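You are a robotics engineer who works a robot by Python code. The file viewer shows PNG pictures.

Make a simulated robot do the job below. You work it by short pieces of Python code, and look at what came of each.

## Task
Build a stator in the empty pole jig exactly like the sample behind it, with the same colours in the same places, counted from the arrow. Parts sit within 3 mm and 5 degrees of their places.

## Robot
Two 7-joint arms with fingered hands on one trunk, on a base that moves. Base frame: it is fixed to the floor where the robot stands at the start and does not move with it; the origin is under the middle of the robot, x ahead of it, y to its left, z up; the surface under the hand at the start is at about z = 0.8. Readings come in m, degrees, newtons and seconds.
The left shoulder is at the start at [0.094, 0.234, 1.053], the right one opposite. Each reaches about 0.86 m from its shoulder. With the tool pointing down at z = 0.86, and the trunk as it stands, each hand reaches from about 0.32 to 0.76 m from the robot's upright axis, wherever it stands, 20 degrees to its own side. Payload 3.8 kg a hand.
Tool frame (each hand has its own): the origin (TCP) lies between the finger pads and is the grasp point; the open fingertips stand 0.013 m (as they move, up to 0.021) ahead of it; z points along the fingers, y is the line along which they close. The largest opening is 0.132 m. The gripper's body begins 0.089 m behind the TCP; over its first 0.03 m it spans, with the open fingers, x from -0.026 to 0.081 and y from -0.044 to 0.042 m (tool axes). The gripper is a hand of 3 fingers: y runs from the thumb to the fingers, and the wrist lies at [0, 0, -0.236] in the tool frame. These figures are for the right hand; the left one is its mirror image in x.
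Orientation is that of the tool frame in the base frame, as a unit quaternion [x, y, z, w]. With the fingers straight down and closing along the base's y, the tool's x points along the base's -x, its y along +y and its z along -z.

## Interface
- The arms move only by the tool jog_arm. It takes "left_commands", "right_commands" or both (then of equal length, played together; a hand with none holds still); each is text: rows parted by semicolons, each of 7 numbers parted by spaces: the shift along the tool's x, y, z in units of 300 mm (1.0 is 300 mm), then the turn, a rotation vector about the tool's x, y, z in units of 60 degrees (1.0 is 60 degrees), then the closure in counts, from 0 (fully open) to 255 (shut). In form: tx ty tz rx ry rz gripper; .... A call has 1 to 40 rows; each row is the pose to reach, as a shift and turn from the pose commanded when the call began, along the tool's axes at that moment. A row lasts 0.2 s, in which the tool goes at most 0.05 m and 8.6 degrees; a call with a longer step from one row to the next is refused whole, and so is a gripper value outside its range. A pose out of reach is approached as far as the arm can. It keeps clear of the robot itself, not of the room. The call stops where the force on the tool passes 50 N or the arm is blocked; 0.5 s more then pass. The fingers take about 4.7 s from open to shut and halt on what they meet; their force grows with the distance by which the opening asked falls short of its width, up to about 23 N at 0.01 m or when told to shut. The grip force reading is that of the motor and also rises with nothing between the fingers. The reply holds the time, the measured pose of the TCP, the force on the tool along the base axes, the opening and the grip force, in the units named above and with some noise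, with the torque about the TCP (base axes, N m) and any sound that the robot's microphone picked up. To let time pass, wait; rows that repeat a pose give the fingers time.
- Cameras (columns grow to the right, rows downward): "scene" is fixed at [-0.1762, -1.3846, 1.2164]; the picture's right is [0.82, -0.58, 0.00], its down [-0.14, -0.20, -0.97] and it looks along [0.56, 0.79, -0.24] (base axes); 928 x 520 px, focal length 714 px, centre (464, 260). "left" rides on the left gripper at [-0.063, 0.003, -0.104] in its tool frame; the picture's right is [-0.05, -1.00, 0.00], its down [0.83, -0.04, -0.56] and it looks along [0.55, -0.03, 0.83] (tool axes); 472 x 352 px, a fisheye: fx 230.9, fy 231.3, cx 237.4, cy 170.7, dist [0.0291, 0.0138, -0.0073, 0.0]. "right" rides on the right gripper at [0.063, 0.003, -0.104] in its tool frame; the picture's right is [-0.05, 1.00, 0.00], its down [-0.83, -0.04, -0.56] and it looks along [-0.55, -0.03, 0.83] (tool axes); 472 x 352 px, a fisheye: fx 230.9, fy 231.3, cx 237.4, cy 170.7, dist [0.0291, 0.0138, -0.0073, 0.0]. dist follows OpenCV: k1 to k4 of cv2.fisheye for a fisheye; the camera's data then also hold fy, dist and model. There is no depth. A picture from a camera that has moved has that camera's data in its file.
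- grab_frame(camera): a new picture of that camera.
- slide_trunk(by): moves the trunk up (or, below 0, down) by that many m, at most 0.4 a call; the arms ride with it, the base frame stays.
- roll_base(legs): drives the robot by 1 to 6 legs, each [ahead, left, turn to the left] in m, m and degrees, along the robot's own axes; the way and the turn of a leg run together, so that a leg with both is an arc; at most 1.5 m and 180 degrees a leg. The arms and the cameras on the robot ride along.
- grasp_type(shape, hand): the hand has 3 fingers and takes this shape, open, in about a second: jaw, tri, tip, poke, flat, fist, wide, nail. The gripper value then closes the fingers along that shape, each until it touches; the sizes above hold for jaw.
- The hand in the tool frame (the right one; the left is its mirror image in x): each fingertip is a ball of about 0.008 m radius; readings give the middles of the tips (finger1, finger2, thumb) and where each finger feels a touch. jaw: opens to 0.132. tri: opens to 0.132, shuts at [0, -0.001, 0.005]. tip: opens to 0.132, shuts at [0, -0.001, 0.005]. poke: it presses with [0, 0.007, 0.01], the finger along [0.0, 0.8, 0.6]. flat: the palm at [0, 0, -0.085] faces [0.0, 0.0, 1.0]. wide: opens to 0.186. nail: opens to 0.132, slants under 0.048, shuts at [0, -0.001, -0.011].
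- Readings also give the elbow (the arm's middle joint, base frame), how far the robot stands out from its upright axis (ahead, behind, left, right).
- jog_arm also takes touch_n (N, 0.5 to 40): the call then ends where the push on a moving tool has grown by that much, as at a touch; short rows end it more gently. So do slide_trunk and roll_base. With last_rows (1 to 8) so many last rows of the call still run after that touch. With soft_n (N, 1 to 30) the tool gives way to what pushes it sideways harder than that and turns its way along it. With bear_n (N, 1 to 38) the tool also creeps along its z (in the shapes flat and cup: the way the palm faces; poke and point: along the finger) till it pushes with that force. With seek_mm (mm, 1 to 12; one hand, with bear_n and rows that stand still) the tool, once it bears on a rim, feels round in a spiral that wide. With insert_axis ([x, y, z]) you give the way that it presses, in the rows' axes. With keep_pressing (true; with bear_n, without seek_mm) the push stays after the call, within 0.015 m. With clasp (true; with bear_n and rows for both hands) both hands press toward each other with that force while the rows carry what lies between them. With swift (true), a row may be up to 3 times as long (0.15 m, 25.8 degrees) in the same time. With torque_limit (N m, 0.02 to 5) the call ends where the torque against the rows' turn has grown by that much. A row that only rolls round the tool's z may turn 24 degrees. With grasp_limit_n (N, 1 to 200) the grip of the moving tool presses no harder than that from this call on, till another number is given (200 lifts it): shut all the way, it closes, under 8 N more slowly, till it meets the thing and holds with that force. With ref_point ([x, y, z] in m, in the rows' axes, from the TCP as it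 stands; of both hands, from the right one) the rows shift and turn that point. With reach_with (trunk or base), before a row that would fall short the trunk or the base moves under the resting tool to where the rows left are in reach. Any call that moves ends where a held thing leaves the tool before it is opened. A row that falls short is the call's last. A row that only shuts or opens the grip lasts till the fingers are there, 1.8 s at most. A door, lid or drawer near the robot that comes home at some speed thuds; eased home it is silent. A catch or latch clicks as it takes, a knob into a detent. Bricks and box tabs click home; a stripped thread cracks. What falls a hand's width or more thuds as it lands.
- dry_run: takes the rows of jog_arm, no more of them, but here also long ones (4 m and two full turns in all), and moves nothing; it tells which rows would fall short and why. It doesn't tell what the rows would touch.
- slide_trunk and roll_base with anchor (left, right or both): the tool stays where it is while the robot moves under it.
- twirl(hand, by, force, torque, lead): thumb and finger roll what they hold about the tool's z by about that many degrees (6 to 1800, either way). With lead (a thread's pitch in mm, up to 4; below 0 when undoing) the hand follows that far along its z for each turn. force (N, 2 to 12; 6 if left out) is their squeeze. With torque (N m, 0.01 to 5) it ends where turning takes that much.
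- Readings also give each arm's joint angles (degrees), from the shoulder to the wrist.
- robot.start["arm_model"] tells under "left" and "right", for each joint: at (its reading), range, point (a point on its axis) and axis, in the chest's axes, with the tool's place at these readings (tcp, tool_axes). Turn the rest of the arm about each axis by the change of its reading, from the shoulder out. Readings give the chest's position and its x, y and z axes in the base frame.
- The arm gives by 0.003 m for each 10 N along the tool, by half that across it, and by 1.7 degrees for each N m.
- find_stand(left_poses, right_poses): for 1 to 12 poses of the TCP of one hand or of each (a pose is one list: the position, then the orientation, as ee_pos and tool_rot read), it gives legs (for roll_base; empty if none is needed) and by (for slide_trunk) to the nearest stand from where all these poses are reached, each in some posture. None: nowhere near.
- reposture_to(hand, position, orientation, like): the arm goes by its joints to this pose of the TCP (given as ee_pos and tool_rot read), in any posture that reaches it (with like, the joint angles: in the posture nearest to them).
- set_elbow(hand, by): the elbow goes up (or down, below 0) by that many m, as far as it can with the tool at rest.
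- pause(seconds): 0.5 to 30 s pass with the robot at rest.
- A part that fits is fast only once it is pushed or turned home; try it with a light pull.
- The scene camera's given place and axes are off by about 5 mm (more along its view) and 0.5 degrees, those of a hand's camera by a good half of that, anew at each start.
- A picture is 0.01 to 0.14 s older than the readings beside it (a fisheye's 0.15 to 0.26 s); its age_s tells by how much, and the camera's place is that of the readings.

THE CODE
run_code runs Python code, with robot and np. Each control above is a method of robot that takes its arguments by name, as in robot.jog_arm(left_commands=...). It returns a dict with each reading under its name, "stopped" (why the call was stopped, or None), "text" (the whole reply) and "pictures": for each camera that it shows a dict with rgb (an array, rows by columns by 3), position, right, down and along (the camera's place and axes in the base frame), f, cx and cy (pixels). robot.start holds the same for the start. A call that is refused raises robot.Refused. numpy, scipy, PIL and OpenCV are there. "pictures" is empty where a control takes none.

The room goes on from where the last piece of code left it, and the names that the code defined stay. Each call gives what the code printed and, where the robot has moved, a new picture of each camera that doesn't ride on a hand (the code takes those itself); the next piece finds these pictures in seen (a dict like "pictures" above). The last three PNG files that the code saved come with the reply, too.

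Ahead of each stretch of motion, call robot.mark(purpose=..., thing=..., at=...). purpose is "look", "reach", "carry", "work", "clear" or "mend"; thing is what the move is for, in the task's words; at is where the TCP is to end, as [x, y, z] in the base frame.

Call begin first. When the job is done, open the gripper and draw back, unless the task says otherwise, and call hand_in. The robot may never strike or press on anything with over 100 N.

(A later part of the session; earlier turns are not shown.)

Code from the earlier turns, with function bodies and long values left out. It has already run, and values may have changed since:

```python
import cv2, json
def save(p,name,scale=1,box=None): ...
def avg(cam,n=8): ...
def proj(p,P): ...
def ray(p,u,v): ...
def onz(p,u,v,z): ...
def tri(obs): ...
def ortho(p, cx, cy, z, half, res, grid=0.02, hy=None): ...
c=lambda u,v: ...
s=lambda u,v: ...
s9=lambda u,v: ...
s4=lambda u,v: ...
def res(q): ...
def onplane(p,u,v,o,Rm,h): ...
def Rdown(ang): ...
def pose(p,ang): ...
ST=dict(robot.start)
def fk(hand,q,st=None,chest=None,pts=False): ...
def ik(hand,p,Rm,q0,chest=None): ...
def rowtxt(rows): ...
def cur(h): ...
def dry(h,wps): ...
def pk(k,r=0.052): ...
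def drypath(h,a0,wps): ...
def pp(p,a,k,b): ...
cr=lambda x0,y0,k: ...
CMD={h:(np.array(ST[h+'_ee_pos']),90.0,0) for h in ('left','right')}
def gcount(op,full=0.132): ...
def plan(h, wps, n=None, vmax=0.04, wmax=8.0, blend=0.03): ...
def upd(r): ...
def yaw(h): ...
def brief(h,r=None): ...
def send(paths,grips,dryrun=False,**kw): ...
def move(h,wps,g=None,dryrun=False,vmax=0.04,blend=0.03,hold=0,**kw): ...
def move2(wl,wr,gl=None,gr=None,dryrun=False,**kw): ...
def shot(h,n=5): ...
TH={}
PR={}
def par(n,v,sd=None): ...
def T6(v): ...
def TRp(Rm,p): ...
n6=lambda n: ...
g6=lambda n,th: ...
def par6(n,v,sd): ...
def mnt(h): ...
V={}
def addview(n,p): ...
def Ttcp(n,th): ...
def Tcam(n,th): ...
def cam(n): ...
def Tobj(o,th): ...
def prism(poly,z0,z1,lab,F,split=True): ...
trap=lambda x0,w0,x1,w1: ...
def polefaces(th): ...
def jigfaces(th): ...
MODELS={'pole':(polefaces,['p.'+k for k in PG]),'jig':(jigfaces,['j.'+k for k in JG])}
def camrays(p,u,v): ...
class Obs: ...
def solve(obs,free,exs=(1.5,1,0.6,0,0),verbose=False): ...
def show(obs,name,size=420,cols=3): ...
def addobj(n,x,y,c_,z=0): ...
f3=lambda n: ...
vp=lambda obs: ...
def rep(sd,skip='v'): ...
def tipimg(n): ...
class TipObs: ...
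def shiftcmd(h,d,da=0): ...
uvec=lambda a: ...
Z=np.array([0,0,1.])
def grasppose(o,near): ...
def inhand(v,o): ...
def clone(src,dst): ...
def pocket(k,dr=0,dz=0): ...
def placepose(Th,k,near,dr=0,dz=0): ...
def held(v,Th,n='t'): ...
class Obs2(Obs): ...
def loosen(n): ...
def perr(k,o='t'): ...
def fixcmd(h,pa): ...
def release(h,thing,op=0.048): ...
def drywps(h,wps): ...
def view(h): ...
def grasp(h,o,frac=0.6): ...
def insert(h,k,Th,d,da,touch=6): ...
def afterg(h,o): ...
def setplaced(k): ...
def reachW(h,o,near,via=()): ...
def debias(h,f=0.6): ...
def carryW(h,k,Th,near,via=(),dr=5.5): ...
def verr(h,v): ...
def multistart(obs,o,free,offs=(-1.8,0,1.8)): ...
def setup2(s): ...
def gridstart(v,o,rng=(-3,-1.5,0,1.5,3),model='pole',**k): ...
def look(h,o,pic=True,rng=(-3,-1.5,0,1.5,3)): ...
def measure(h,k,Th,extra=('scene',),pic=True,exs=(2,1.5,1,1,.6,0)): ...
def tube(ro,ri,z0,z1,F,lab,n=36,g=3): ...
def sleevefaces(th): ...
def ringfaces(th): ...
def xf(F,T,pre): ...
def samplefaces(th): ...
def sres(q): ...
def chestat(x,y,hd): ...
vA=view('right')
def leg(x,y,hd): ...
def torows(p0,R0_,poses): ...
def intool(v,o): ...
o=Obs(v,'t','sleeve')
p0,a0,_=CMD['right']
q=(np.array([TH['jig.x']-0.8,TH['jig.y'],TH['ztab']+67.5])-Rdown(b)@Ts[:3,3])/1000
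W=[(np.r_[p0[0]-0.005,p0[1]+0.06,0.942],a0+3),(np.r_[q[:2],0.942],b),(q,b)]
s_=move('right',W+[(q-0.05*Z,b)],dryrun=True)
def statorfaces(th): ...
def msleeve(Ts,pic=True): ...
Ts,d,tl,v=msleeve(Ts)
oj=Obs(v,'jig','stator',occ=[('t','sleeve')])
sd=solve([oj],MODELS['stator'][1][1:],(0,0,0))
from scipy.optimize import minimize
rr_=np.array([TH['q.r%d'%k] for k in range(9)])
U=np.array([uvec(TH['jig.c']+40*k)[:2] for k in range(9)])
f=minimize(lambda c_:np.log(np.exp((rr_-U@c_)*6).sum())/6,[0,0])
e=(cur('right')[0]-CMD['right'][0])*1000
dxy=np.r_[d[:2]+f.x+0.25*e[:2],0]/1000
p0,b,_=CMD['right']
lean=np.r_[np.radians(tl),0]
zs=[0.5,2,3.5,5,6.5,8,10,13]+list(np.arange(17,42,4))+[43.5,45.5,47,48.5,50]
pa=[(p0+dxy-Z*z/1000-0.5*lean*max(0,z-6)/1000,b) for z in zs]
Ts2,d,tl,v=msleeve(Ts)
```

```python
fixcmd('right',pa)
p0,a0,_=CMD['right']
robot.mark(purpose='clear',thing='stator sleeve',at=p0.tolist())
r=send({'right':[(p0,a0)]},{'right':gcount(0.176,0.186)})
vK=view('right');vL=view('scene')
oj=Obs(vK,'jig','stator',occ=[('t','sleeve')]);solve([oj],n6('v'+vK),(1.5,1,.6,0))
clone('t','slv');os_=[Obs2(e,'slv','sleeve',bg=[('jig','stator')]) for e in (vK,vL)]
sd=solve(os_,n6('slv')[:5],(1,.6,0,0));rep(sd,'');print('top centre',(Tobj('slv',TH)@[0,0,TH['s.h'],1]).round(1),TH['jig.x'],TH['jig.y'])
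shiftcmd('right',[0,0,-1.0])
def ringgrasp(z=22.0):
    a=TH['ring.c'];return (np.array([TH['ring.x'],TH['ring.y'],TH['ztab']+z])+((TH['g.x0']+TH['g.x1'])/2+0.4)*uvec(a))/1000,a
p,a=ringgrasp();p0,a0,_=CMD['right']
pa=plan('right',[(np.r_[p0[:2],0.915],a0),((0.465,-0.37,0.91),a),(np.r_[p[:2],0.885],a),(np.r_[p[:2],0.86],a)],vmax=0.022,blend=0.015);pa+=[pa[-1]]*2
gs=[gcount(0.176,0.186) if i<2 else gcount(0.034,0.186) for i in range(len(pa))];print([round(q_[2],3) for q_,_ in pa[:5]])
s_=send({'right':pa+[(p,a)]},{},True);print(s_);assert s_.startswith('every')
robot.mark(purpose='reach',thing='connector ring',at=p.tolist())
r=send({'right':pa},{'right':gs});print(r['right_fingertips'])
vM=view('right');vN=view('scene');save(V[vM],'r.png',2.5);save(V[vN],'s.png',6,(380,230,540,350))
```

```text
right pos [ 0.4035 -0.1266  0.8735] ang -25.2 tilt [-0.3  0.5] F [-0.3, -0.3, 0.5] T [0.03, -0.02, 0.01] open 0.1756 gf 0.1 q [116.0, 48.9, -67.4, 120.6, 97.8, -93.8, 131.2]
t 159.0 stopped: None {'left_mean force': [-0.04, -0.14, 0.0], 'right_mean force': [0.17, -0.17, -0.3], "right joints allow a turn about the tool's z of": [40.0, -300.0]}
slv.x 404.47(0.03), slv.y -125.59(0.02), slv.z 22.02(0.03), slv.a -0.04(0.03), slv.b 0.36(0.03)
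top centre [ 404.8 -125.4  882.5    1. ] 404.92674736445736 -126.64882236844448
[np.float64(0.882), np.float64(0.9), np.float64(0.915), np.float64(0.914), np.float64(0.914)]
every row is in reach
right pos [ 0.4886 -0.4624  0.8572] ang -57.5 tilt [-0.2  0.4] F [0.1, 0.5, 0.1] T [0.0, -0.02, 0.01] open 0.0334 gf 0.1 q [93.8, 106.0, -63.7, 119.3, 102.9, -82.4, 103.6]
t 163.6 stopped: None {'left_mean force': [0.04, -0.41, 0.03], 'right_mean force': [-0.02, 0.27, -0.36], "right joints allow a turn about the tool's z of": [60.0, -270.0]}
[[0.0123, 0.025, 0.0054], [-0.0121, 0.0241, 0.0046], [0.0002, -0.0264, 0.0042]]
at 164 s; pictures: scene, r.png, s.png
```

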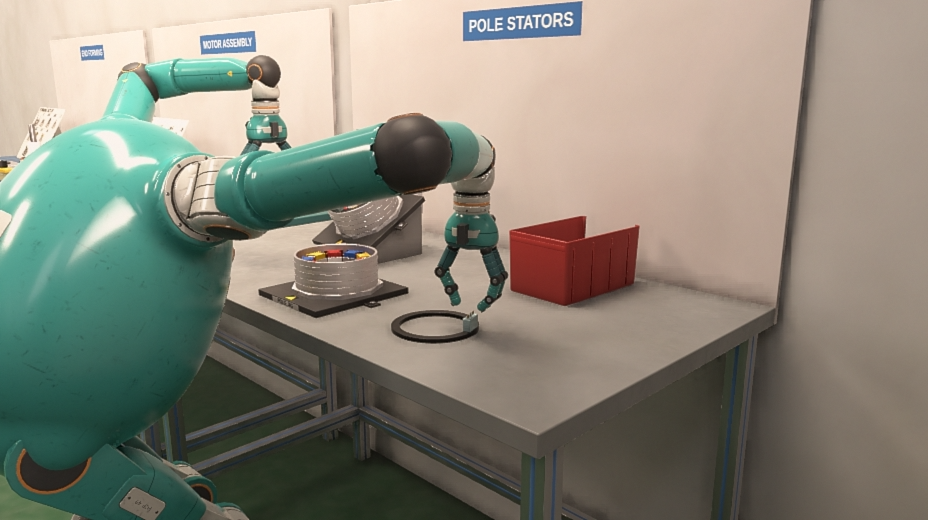

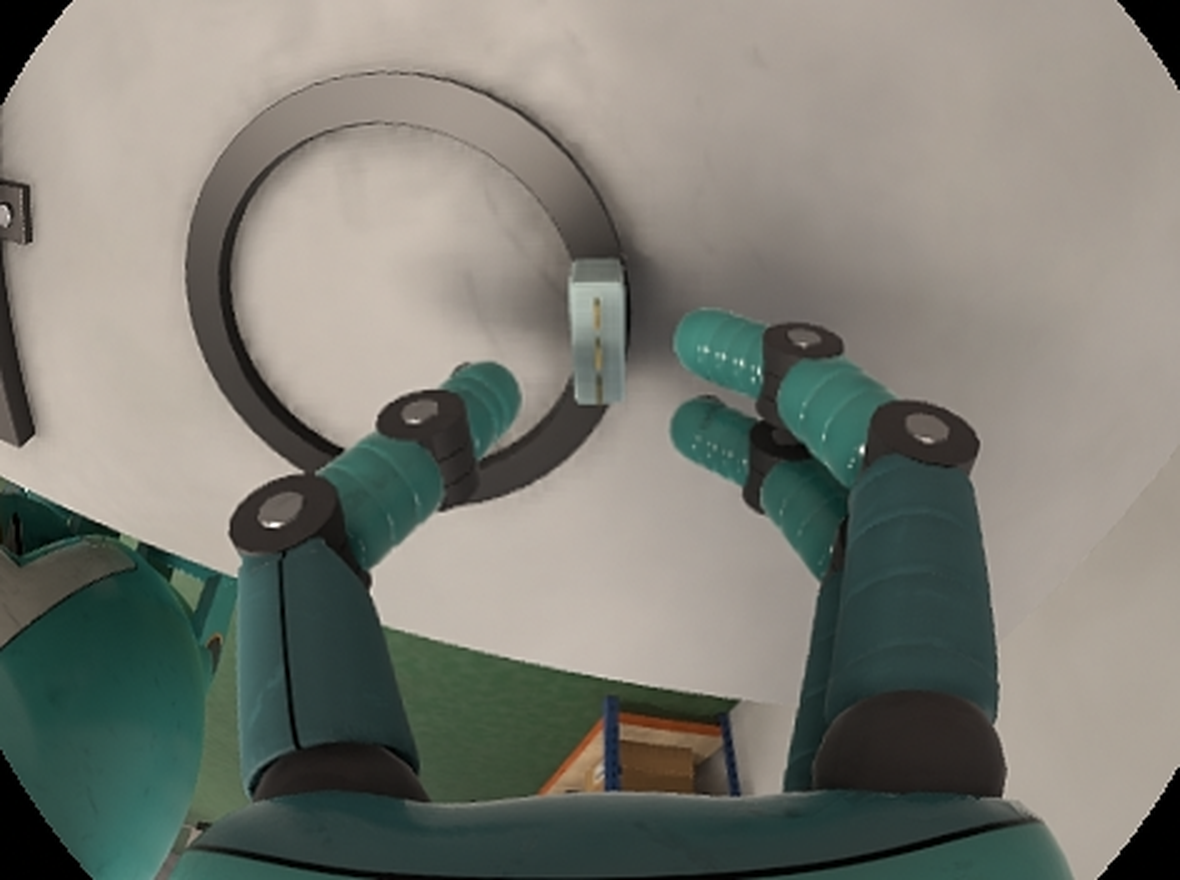

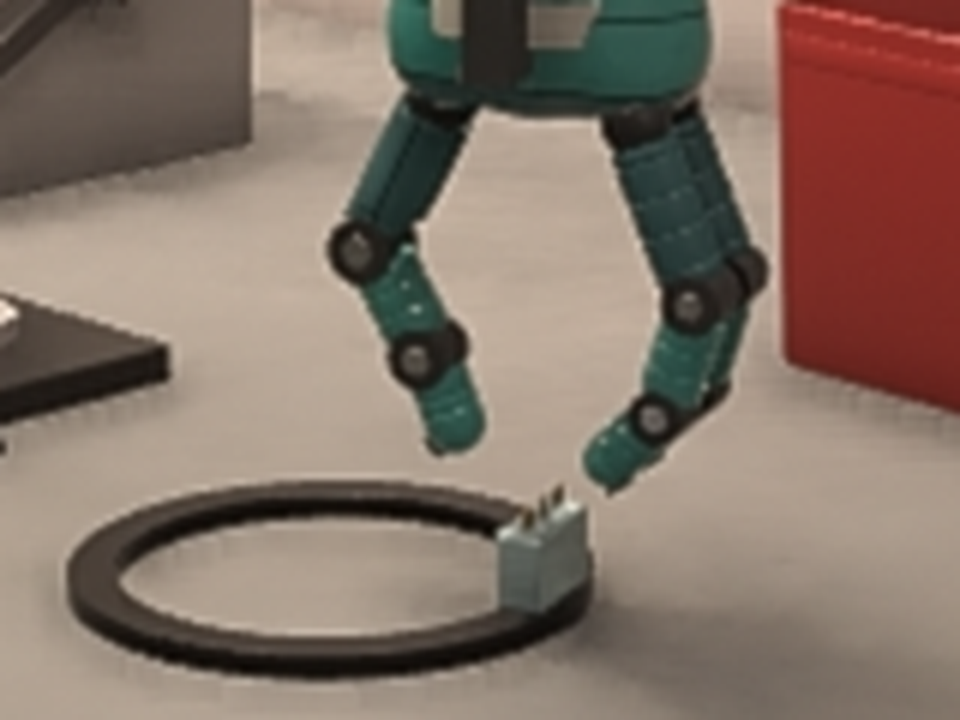

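```python
_addview=addview
def remask(n):
    p=V[n]
    if 'hand' not in p: return
    a=cv2.GaussianBlur(p['rgb'],(3,3),0).astype(int);r_,g_,b_=a[...,0],a[...,1],a[...,2]
    m=((g_>r_+12)&(b_>r_+4)&(g_>b_-14)&(r_<0.74*g_)).astype(np.uint8)
    m=cv2.morphologyEx(m,cv2.MORPH_OPEN,np.ones((4,4),np.uint8))
    p['hm']=cv2.dilate(m,cv2.getStructuringElement(cv2.MORPH_ELLIPSE,(9,9)))>0
def addview(n,p): _addview(n,p);remask(n)
for n in (vM,'R1',vA): remask(n)
par('g.hc',26,3)
OR=[Obs(vM,'ring','ring',boxes=[(148,154,195,206),(90,188,140,226)]),Obs(vN,'ring','ring'),Obs('R1','ring','ring')]
sd=solve(OR[:1],n6('v'+vM),(1.5,1,.6));sd=solve(OR,f3('ring')+MODELS['ring'][1]+n6('v'+vM),(1,1,.6,.6,0,0,0,0));rep(sd,'')
T=intool(vM,'ring');print('connector in tool',(T@[(TH['g.x0']+TH['g.x1'])/2,0,TH['g.hc'],1]).round(1))
print(tri([(cam(vM),*c(626,283)),(cam(vN),*cr(380,230,6)(586,505))]),tri([(cam(vM),*c(573,405)),(cam(vN),*cr(380,230,6)(498,530))]))
show(OR,'p.png',640)
```

```text
ring.x 453.96(0.05), ring.y -406.33(0.06), ring.c -58.40(0.10), g.ro 75.25(0.05), g.ri 60.57(0.04), g.h 6.31(0.08), g.x0 58.45(0.09), g.x1 72.43(0.08), g.w 17.83(0.10), g.hc 27.35(0.23), vR83.x 0.83(0.16), vR83.y -0.32(0.08), vR83.z -0.94(0.11), vR83.a -0.02(0.05), vR83.b -0.03(0.06), vR83.c -0.03(0.11)
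in tool [  0.1 -65.1  58. ] axis tilt [-0.01 -0.45]
connector in tool [-0.9  0.1 30.2  1. ]
(array([ 0.5060162 , -0.45866891,  0.82811081]), [array([-1.9,  0.7]), array([0.7, 0.1])]) (array([ 0.46994912, -0.46493472,  0.82969975]), [array([ 0.2, -0.1]), array([-0.1, -0. ])])
at 164 s; pictures: p.png
```

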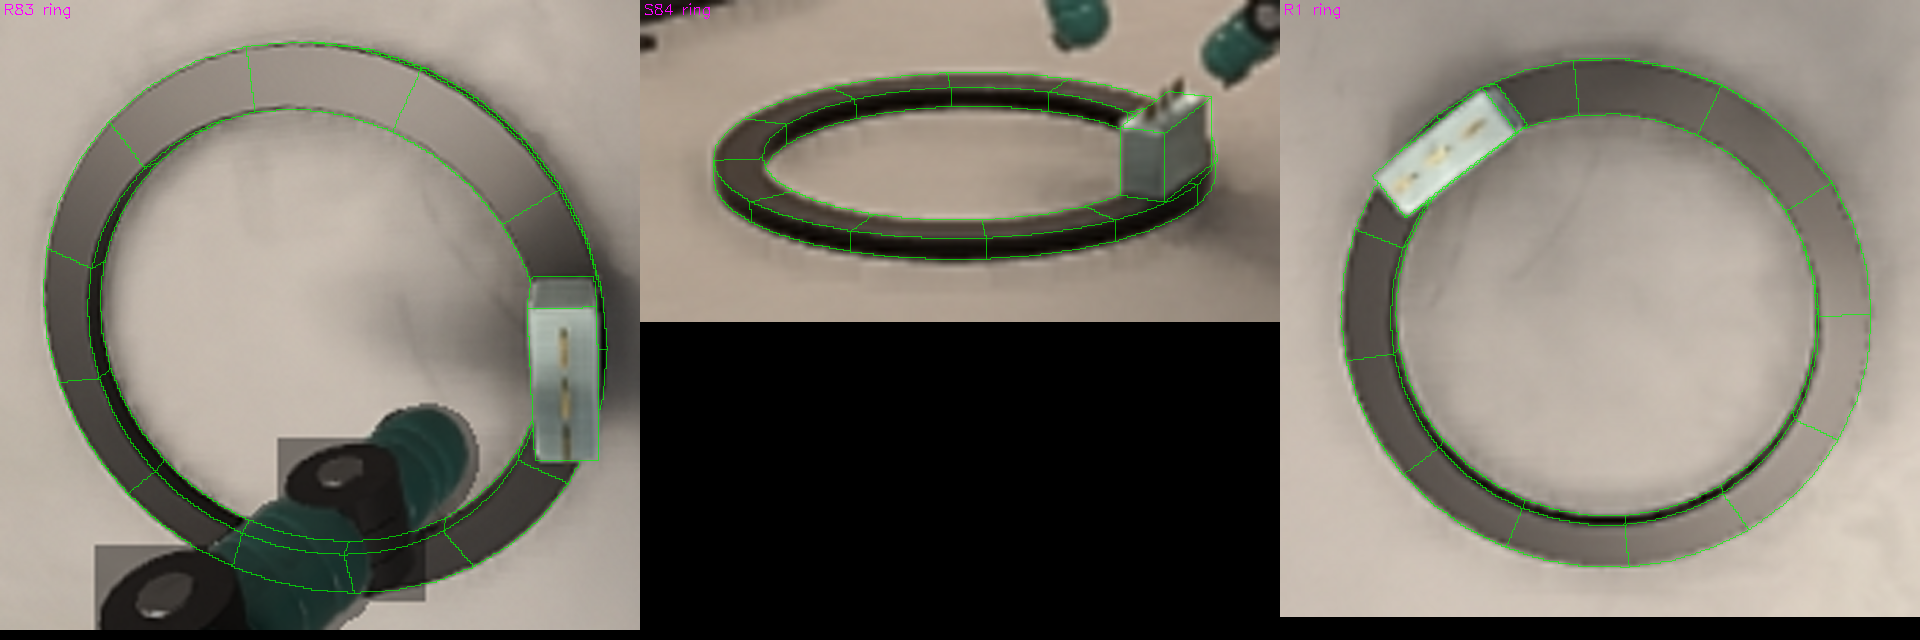

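```python
a=TH['ring.c'];cc=(T@[(TH['g.x0']+TH['g.x1'])/2+0.6,0,25.0,1])[:3]
e=cur('right')[0]-CMD['right'][0];print(e)
p=cur('right')[0]+cur('right')[1]@cc/1000-0.8*e
pa=plan('right',[(p+0.02*Z,a),(p,a)],vmax=0.012,blend=0.01);n=len(pa)
r=send({'right':pa+[pa[-1]]*3},{'right':[gcount(0.026,0.186)]*n+[gcount(0.021,0.186),255,255]},grasp_limit_n=20)
print(r['right_fingertips'])
RB=[(160,152,208,208),(95,186,148,228),(292,125,335,200)]
def mring(Tr,bg=(),exs=(2,1.5,1,.6,0,0),pic=True):
    v=view('right');vs=view('scene')
    if Tr is None: clone('ring','t')
    else: held(v,Tr)
    os_=[Obs2(v,'t','ring',bg=bg,boxes=RB),Obs2(vs,'t','ring',bg=bg)]
    sd=solve(os_[:1],n6('t'),exs);rep(sd,'');Tr=intool(v,'t');print('connector foot in tool',(Tr@[65.4,0,0,1]).round(1))
    if pic: show(os_,'p.png',700)
    return Tr
Tr=mring(None)
assert 0.009<ST['right_opening']<0.016
debias('right')
robot.mark(purpose='carry',thing='connector ring',at=[0.340,-0.137,0.898])
p0,a0,_=CMD['right']
r=move('right',[(p0+0.025*Z,a0)],vmax=0.008,hold=1)
Tr=mring(Tr,exs=(3,3,2,2,1.5,1,.6,0,0))
```

```text
[-0.00051562 -0.00036374 -0.0028    ]
right pos [ 0.4877 -0.4631  0.8244] ang -58.1 tilt [-0.1  0.3] F [0.0, 0.2, 0.2] T [-0.03, -0.03, 0.01] open 0.0094 gf 20.1 q [90.1, 105.0, -65.6, 120.0, 99.5, -77.6, 104.7]
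t 166.6 stopped: None {'left_mean force': [0.04, -0.09, -0.29], 'right_mean force': [0.02, -0.14, 0.17], 'right_touch': [[0.0124, 0.007, 0.0044], [-0.0107, 0.0071, 0.0047], [-0.0005, -0.0066, 0.0034]], "right joints allow a turn about the tool's z of": [60.0, -270.0]}
[[0.0115, 0.0118, 0.005], [-0.0128, 0.0124, 0.0056], [-0.0005, -0.0132, 0.0042]]
t.x 453.31(0.03), t.y -407.04(0.04), t.z -0.74(0.05), t.a 0.02(0.06), t.b -0.10(0.05), t.c -58.45(0.08)
in tool [  0.4 -65.6  24.9] axis tilt [ 0.07 -0.44]
connector foot in tool [-0.  -0.2 24.4  1. ]
cmd err [-0.8 -0.1 -2.5]
right pos [ 0.4882 -0.4625  0.85  ] ang -58.4 tilt [-0.1  0.3] F [0.3, 0.4, -1.6] T [-0.07, 0.0, -0.03] open 0.0094 gf 19.7 q [92.1, 105.7, -63.4, 119.5, 101.9, -81.3, 104.7]
t 167.9 stopped: None {'right_touch': [[0.0115, 0.0067, 0.0054], [-0.0105, 0.007, 0.0057], [-0.0004, -0.0069, 0.004]], "right joints allow a turn about the tool's z of": [60.0, -270.0]}
t.x 454.11(0.05), t.y -406.64(0.04), t.z 24.45(0.05), t.a -0.50(0.06), t.b -0.28(0.05), t.c -59.02(0.06)
in tool [  0.2 -65.3  25.3] axis tilt [ 0.59 -0.61]
connector foot in tool [-0.5  0.1 24.6  1. ]
at 168 s; pictures: scene, p.png
```

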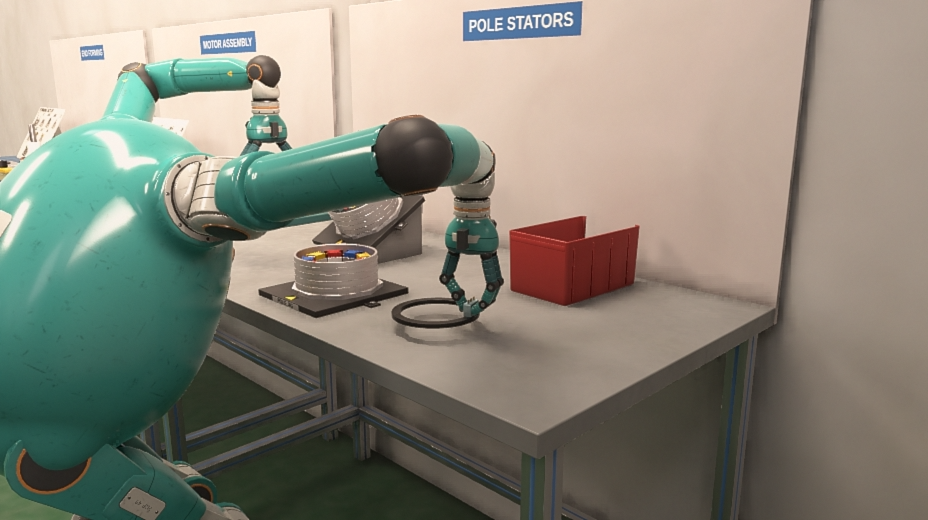

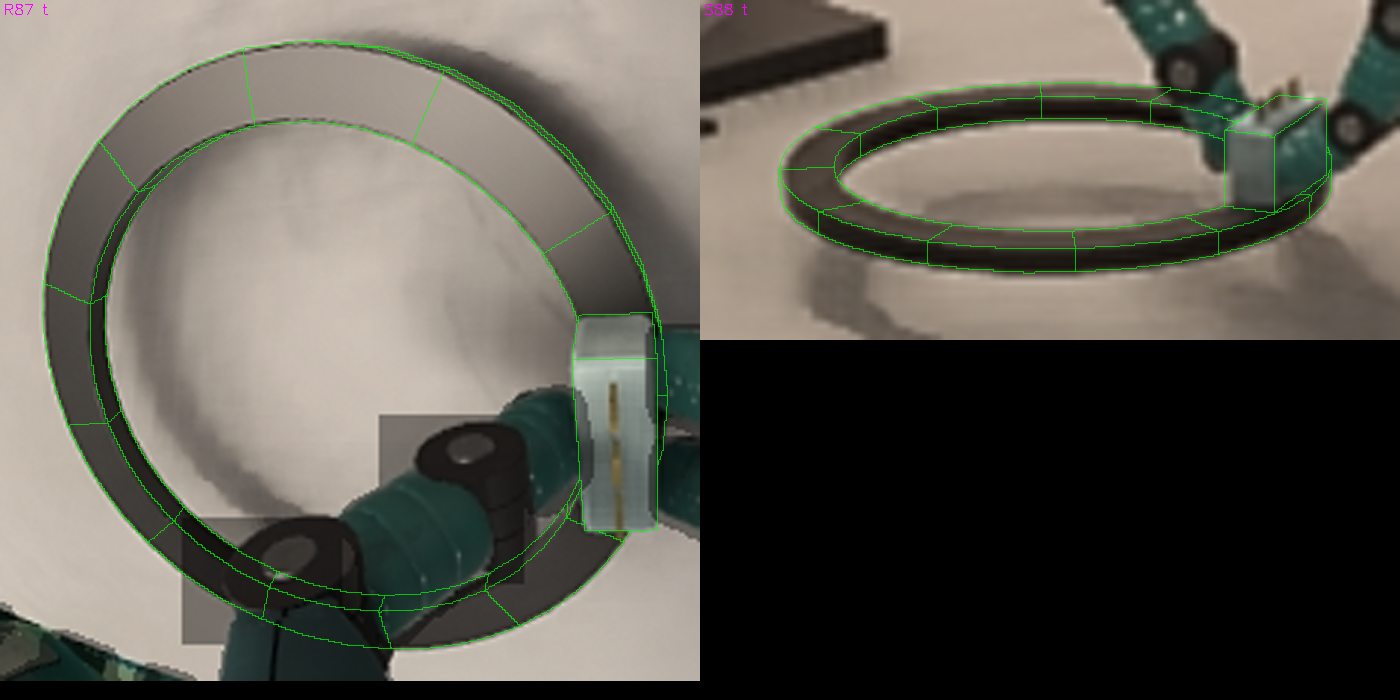

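```python
p0,a0,_=CMD['right'];off=Tr[:3,3]/1000
c0=p0+Rdown(a0)@off;top=(Tobj('slv',TH)@[0,0,TH['s.h'],1])[:3]/1000
xw=Rdown(0)@Tr[:3,0];b=TH['jig.c']-np.degrees(np.arctan2(xw[1],xw[0]));print(b,top)
n=32;w=np.ones(n);w[0]=.45;w[1]=.85;w[-1]=.35;w[-2]=.75;u=np.cumsum(w)/w.sum()
pa=[]
for t_ in u:
    cc=c0+(top-c0)*t_;s_=min(1,t_/0.28);cc[2]=c0[2]+(0.903-c0[2])*np.sin(s_*np.pi/2);an=a0+(b-a0)*t_
    pa.append((cc-Rdown(an)@off,an))
for z in (0.900,0.894,0.889,0.8875,0.8875,0.8875): pa.append((np.r_[top[:2],z]-Rdown(b)@off,b))
s_=send({'right':pa+[(pa[-1][0]-0.017*Z,b)]},{},True);print(s_);assert s_.startswith('every')
r=send({'right':pa},{})
def mring2(Tr,pic=True):
    v=view('right');bg=[('jig','stator'),('slv','sleeve')]
    held(v,Tr);o=Obs2(v,'t','ring',bg=bg,boxes=RB);solve([o],n6('t'),(1,.6,0));Tr=intool(v,'t')
    oj=[Obs(v,'jig','stator',occ=[('t','ring'),('slv','sleeve')],boxes=RB)]
    sd=solve(oj,n6('v'+v),(2,1.5,1,.6,.6,0));rep(sd,'')
    held(v,Tr);vs=view('scene');os_=[Obs2(v,'t','ring',bg=bg,boxes=RB),Obs2(vs,'t','ring',bg=bg)]
    sd=solve(os_,n6('t'),(1,.6,0,0));rep(sd,'');Tr=intool(v,'t');T=Tobj('t',TH)
    d=np.r_[top[:2]*1000,TH['ztab']+72]-T[:3,3];tl=np.degrees(T[:2,2]);da=(TH['jig.c']-TH['t.c']+180)%360-180;print('to go',d.round(1),'turn %.1f'%da,'axis leans (deg, base x y)',tl.round(2))
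    if pic: show(os_+oj,'p.png',640);save(V[v],'r.png',4,(20,0,340,250))
    return Tr,d,da,tl,v
Tr,d,da,tl,v=mring2(Tr);print((cur('right')[0]-CMD['right'][0])*1000)
```

```text
190.63231724120556 [ 0.40481631 -0.1254275   0.88250141]
every row is in reach
right pos [ 0.3411 -0.1374  0.9142] ang 190.7 tilt [-0.4  0. ] F [1.1, 0.3, -1.3] T [-0.01, 0.05, -0.02] open 0.0094 gf 20.1 q [117.7, 46.5, -59.0, 129.5, 105.2, -99.1, -71.6]
t 175.7 stopped: None {'left_mean force': [-0.03, -0.06, 0.06], 'right_mean force': [0.04, 0.14, -0.78], 'right_touch': [[0.0132, 0.0074, 0.0051], [-0.0121, 0.0067, 0.0051], [0.0003, -0.0072, 0.0048]], "right joints allow a turn about the tool's z of": [260.0, -100.0]}
in tool [  0.1 -65.3  25.7] axis tilt [ 0.89 -0.73]
vR89.x -0.01(0.07), vR89.y 0.15(0.05), vR89.z 0.94(0.06), vR89.a 0.15(0.03), vR89.b 0.45(0.04), vR89.c -0.05(0.03)
t.x 405.06(0.04), t.y -125.53(0.03), t.z 86.70(0.04), t.a -0.58(0.04), t.b -1.00(0.04), t.c -170.12(0.07)
in tool [  0.1 -65.3  25.7] axis tilt [ 0.93 -0.75]
to go [ -0.2   0.1 -14.7] turn 0.2 axis leans (deg, base x y) [ 1.09 -0.4 ]
[ 0.48523662 -0.09012033  1.38027396]
at 176 s; pictures: scene, p.png, r.png
```

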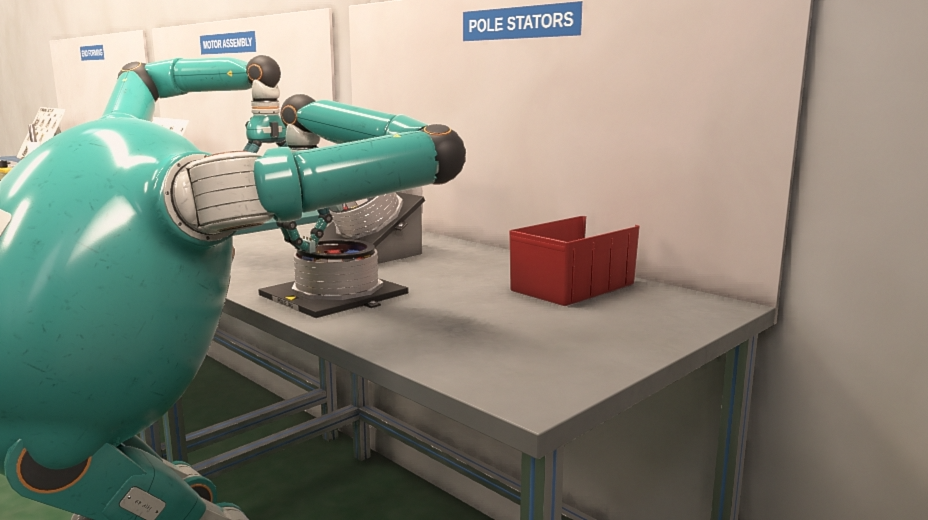

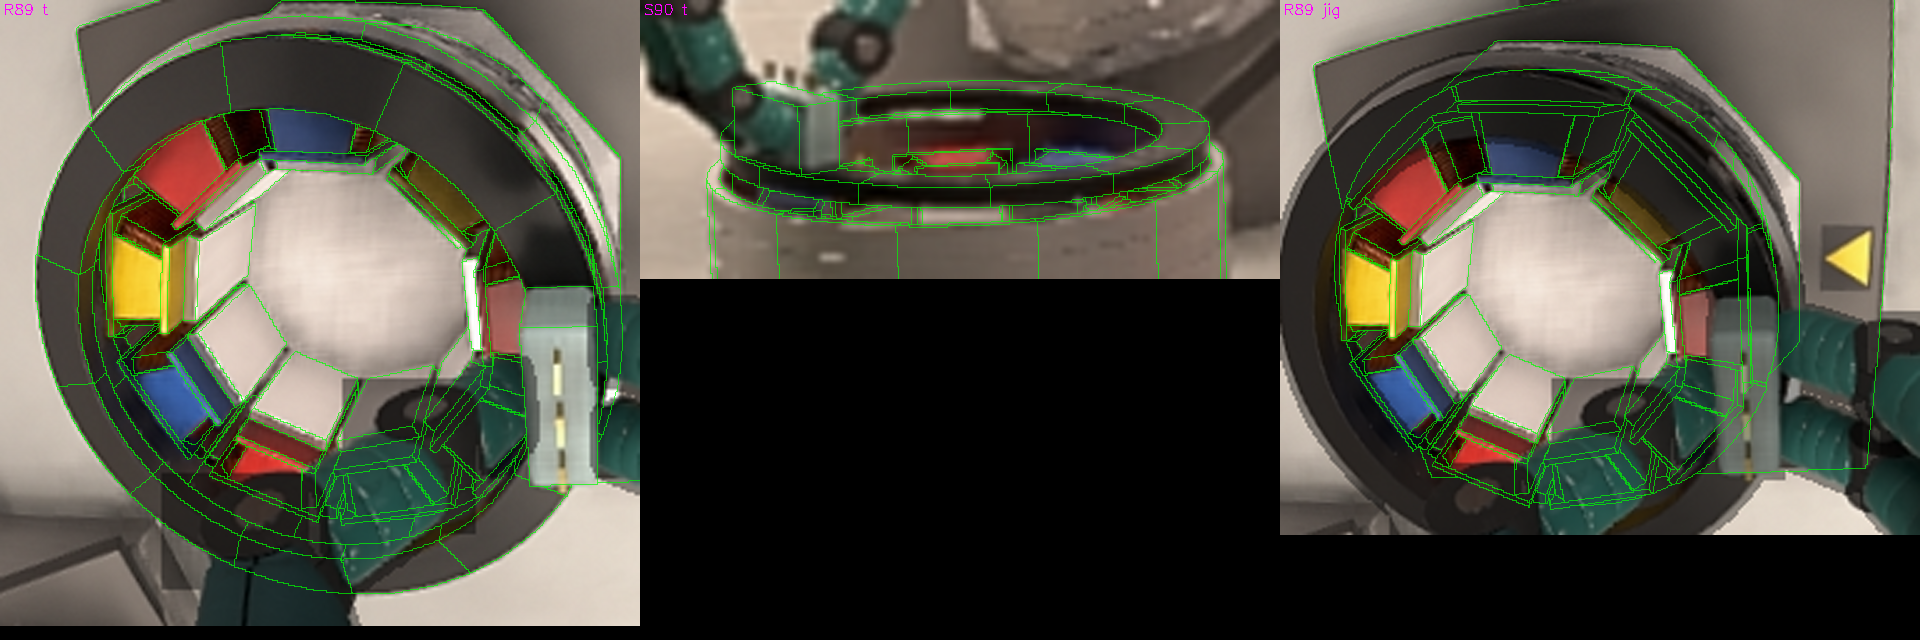

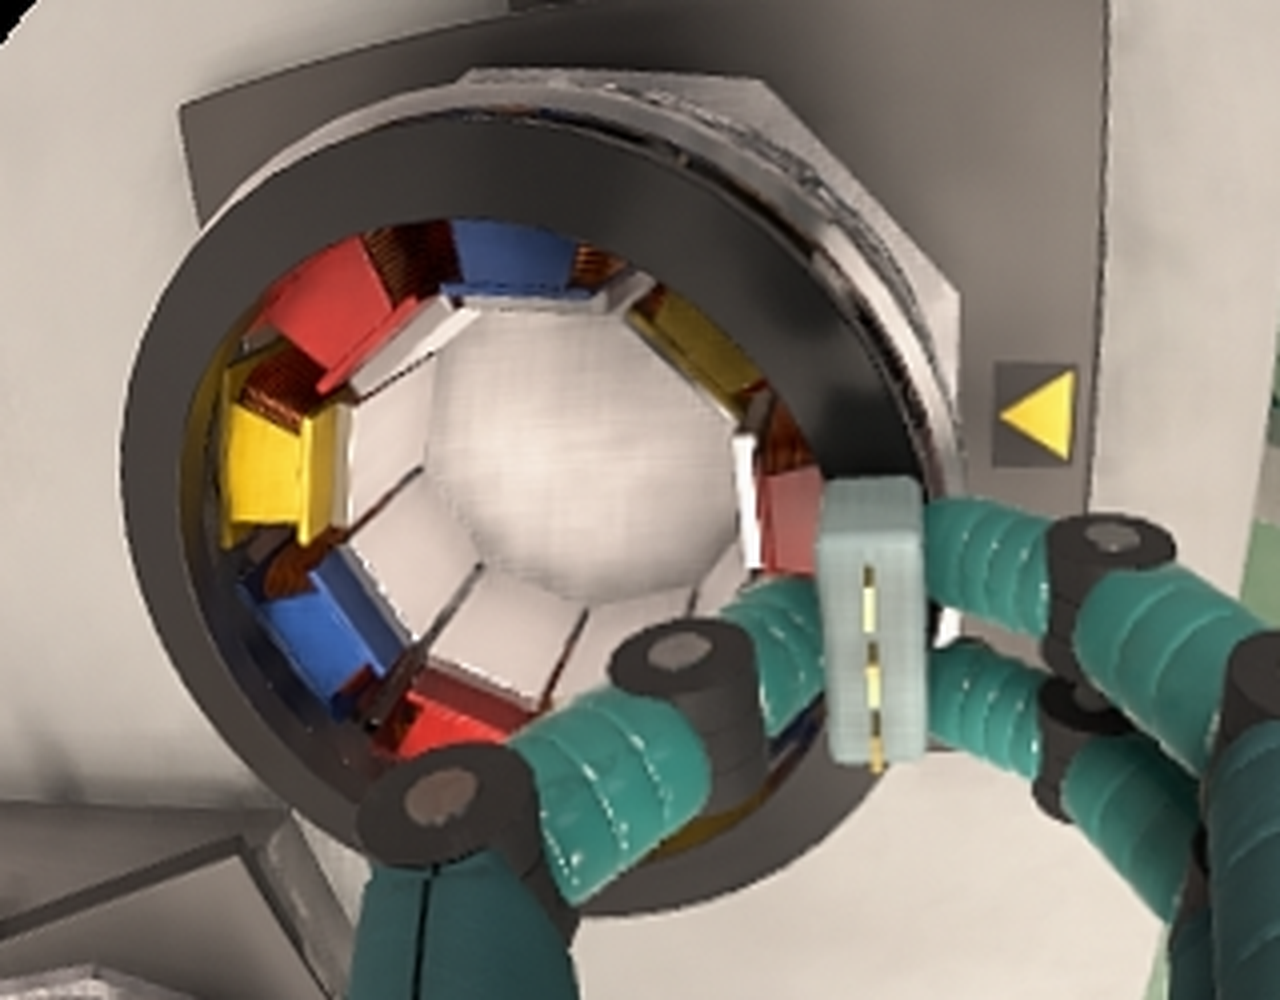

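```python
p0,b,_=CMD['right'];dxy=np.r_[d[:2],0]/1000
zs=[1.5,3,4.5,6,7.5,9.5,11.5,13,14.5,15.7,17]
pa=[(p0+dxy-Z*z/1000,b) for z in zs]
r=send({'right':pa},{},touch_n=4)
Tr2,d,da,tl,v=mring2(Tr)
```

```text
right pos [ 0.3402 -0.1365  0.8992] ang 190.7 tilt [-0.4  0. ] F [-0.7, -0.1, 2.0] T [-0.02, 0.01, 0.0] open 0.01 gf 19.9 q [117.1, 46.6, -61.1, 130.4, 103.1, -97.5, -71.5]
t 178.2 stopped: None {'right_touch': [[0.0119, 0.0066, 0.0048], [-0.0111, 0.0074, 0.0049], [0.0006, -0.0074, 0.0043]], "right joints allow a turn about the tool's z of": [250.0, -100.0]}
in tool [  0.2 -65.6  25.5] axis tilt [ 0.76 -0.16]
vR91.x 0.80(0.06), vR91.y -0.44(0.05), vR91.z 1.41(0.06), vR91.a 0.17(0.04), vR91.b 0.29(0.04), vR91.c -0.14(0.03)
t.x 405.44(0.06), t.y -125.16(0.05), t.z 72.34(0.08), t.a -0.37(0.09), t.b 0.23(0.07), t.c -170.20(0.09)
in tool [  0.3 -65.9  24.6] axis tilt [0.53 0.47]
to go [-0.6 -0.3 -0.3] turn 0.2 axis leans (deg, base x y) [-0.17 -0.4 ]
at 178 s; pictures: scene, p.png, r.png
```

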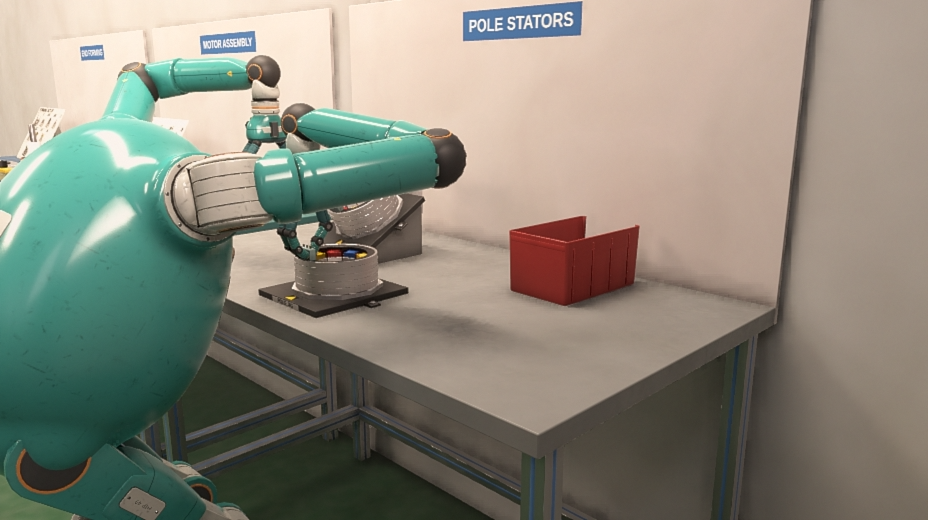

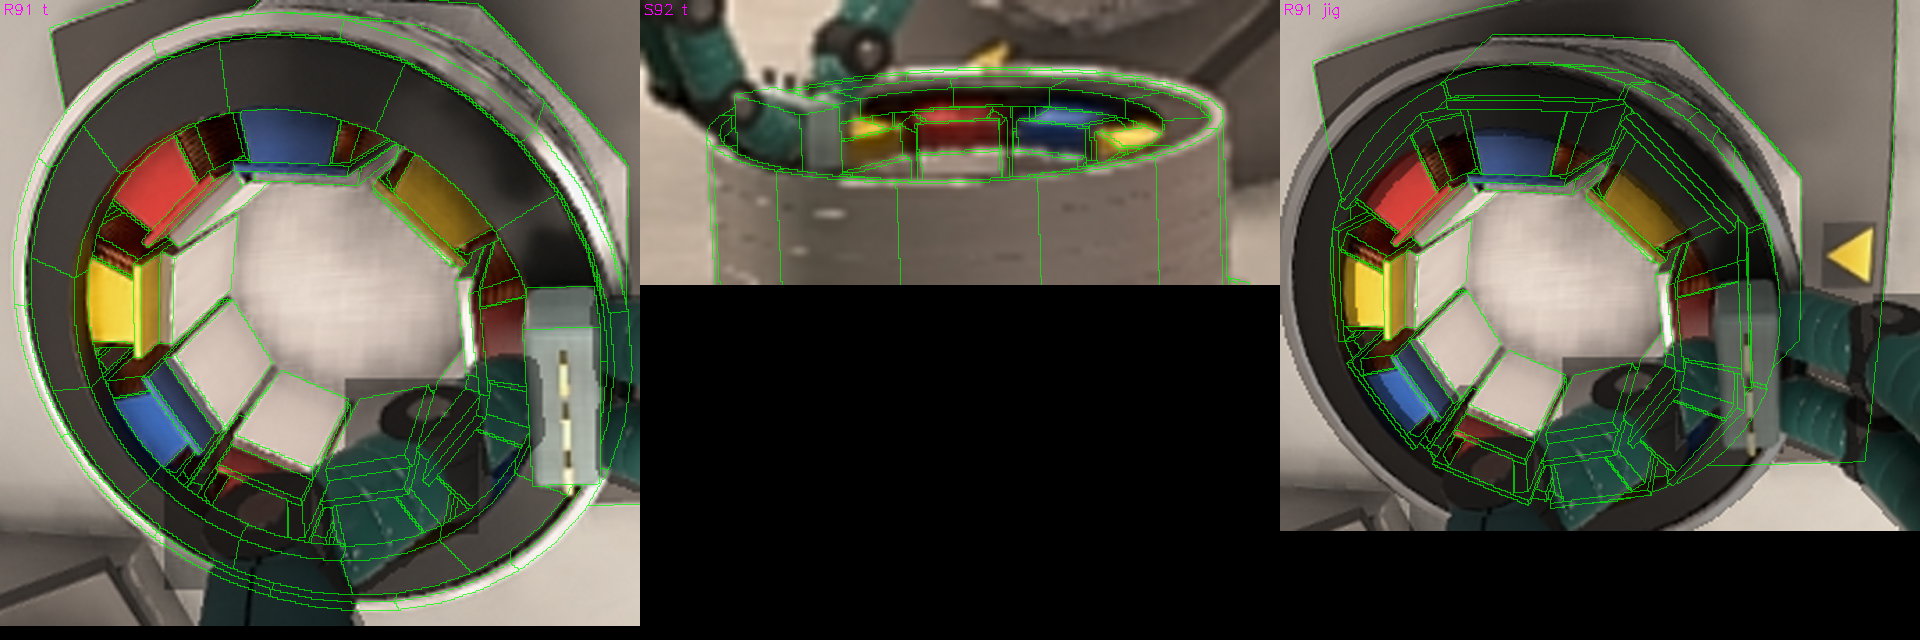

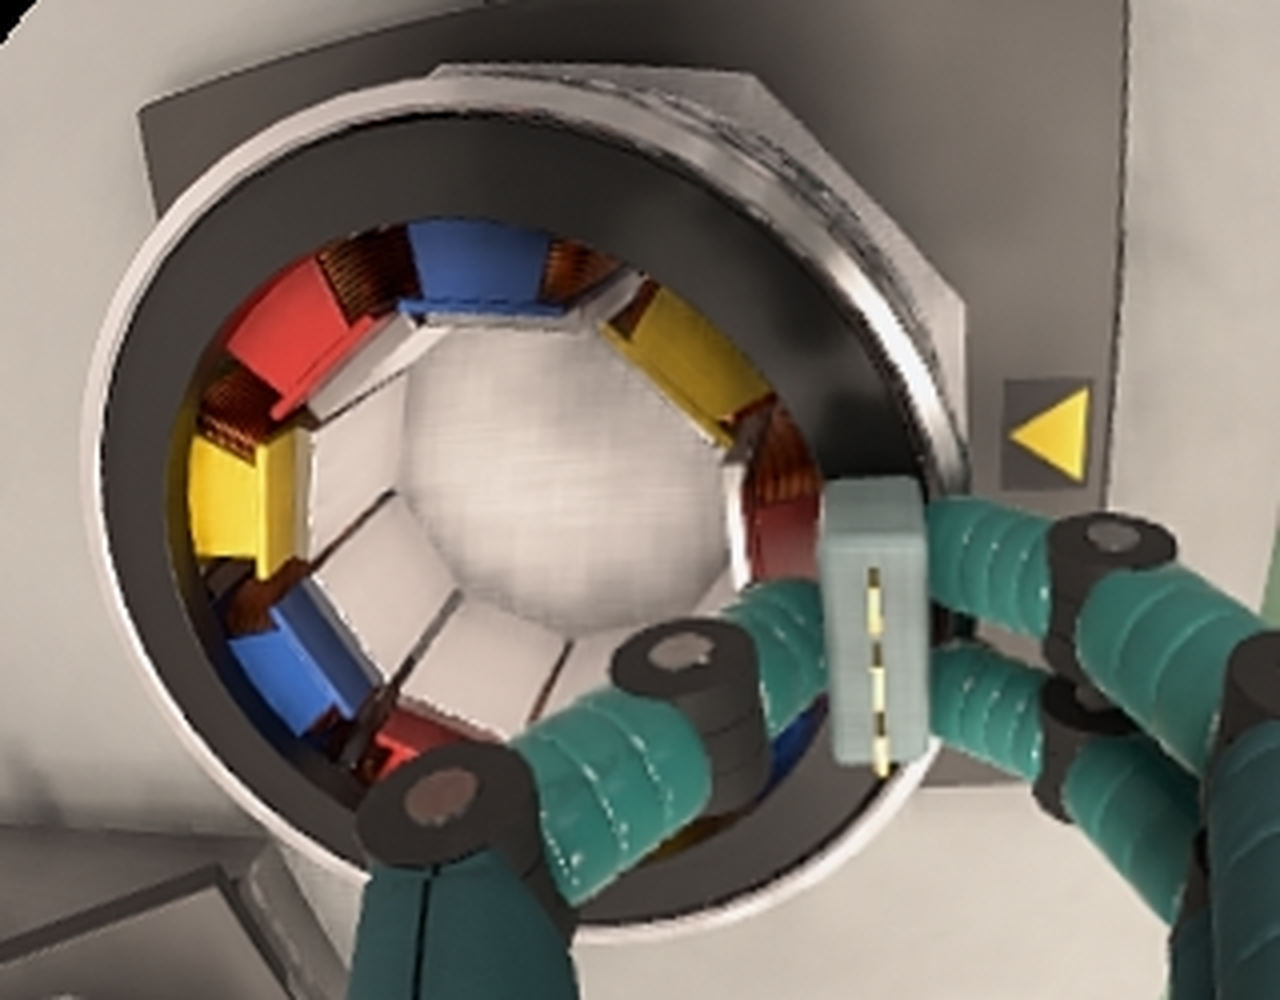

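```python
p0,b,_=CMD['right'];end=np.array([0.385,-0.24,1.0])
robot.mark(purpose='clear',thing='connector ring',at=end.tolist())
r=send({'right':[(p0,b)]},{'right':gcount(0.028,0.186)})
pa=plan('right',[(p0+0.05*Z,b),(end,b)],vmax=0.018,blend=0.025);pa+=[pa[-1]]*2
s_=send({'right':pa},{},True);print(s_);assert s_.startswith('every')
r=send({'right':pa},{'right':[gcount(0.03,0.186)]*2+[gcount(0.12,0.186)]*(len(pa)-2)})
vr,vl,vs=view('right'),view('left'),view('scene')
SAMP={k:TH[k] for k in MODELS['sample'][1]}
for k,sg in zip(n6('v'+vl),[2,2,1,.2,.2,.3]): PR[k]=(0,sg)
of=[Obs(e,'jig','sample') for e in (vr,vl,vs)]
sd=solve(of[:2],vp(of),(2,1.5,1,.6));sd=solve(of,vp(of)+MODELS['sample'][1],(.6,.6,0,0));rep(sd,'');print('sample',SAMP)
clone('t','rng')
for n_,m_,bg in (('rng','ring',[('jig','stator'),('slv','sleeve')]),('slv','sleeve',[('jig','stator'),('rng','ring')])):
    sd=solve([Obs2(e,n_,m_,bg=bg) for e in (vr,vl,vs)],n6(n_)[:6 if n_=='rng' else 5],(.6,0,0));rep(sd,'')
print('jig',g6('jig',TH))
show(of,'p.png',600);save(V[vr],'r.png',2.5);save(V[vl],'l.png',2.5)
```

```text
right pos [ 0.3406 -0.1356  0.8969] ang 190.7 tilt [-0.4  0. ] F [-0.1, 0.0, -0.7] T [0.0, 0.01, 0.0] open 0.0288 gf 0.1 q [116.9, 46.5, -61.3, 130.5, 102.8, -97.4, -71.4]
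t 179.4 stopped: None {'left_mean force': [-0.1, 0.43, 0.14], 'right_mean force': [0.17, -0.14, 2.11], "right joints allow a turn about the tool's z of": [250.0, -100.0]}
every row is in reach
right pos [ 0.3859 -0.2409  1.0022] ang 190.7 tilt [-0.4  0. ] F [0.4, 0.5, 0.0] T [-0.01, 0.01, -0.01] open 0.1196 gf 0.0 q [124.9, 71.7, -54.8, 127.2, 121.0, -103.1, -92.5]
t 182.3 stopped: None {'left_mean force': [-0.11, 0.12, 0.28], 'right_mean force': [0.2, 0.02, -0.1], "right joints allow a turn about the tool's z of": [280.0, -80.0]}
vR93.x 0.06(0.09), vR93.y -0.06(0.13), vR93.z 1.34(0.11), vR93.a 0.02(0.04), vR93.b 0.14(0.03), vR93.c -0.14(0.03), vL94.x 2.35(0.20), vL94.y 0.72(0.49), vL94.z -0.14(0.33), vL94.a -0.02(0.07), vL94.b -0.17(0.06), vL94.c -0.13(0.08), a.zs 21.73(0.06), a.zr 73.42(0.08), a.ar -0.43(0.15), a.zp 13.39(0.08)
sample {'a.zs': np.float64(22.0996660040818), 'a.zr': np.float64(73.07688749642291), 'a.ar': np.float64(-0.5611082808703008), 'a.zp': np.float64(13.188680409727015)}
rng.x 405.66(0.05), rng.y -125.86(0.09), rng.z 73.32(0.08), rng.a -0.02(0.08), rng.b -0.12(0.08), rng.c -170.01(0.13)
slv.x 404.61(0.05), slv.y -126.21(0.06), slv.z 21.86(0.05), slv.a 0.15(0.04), slv.b 0.06(0.04)
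jig [ 404.92674736 -126.64882237    0.            0.            0.
  190.0393183 ]
at 182 s; pictures: scene, p.png, r.png, l.png
```

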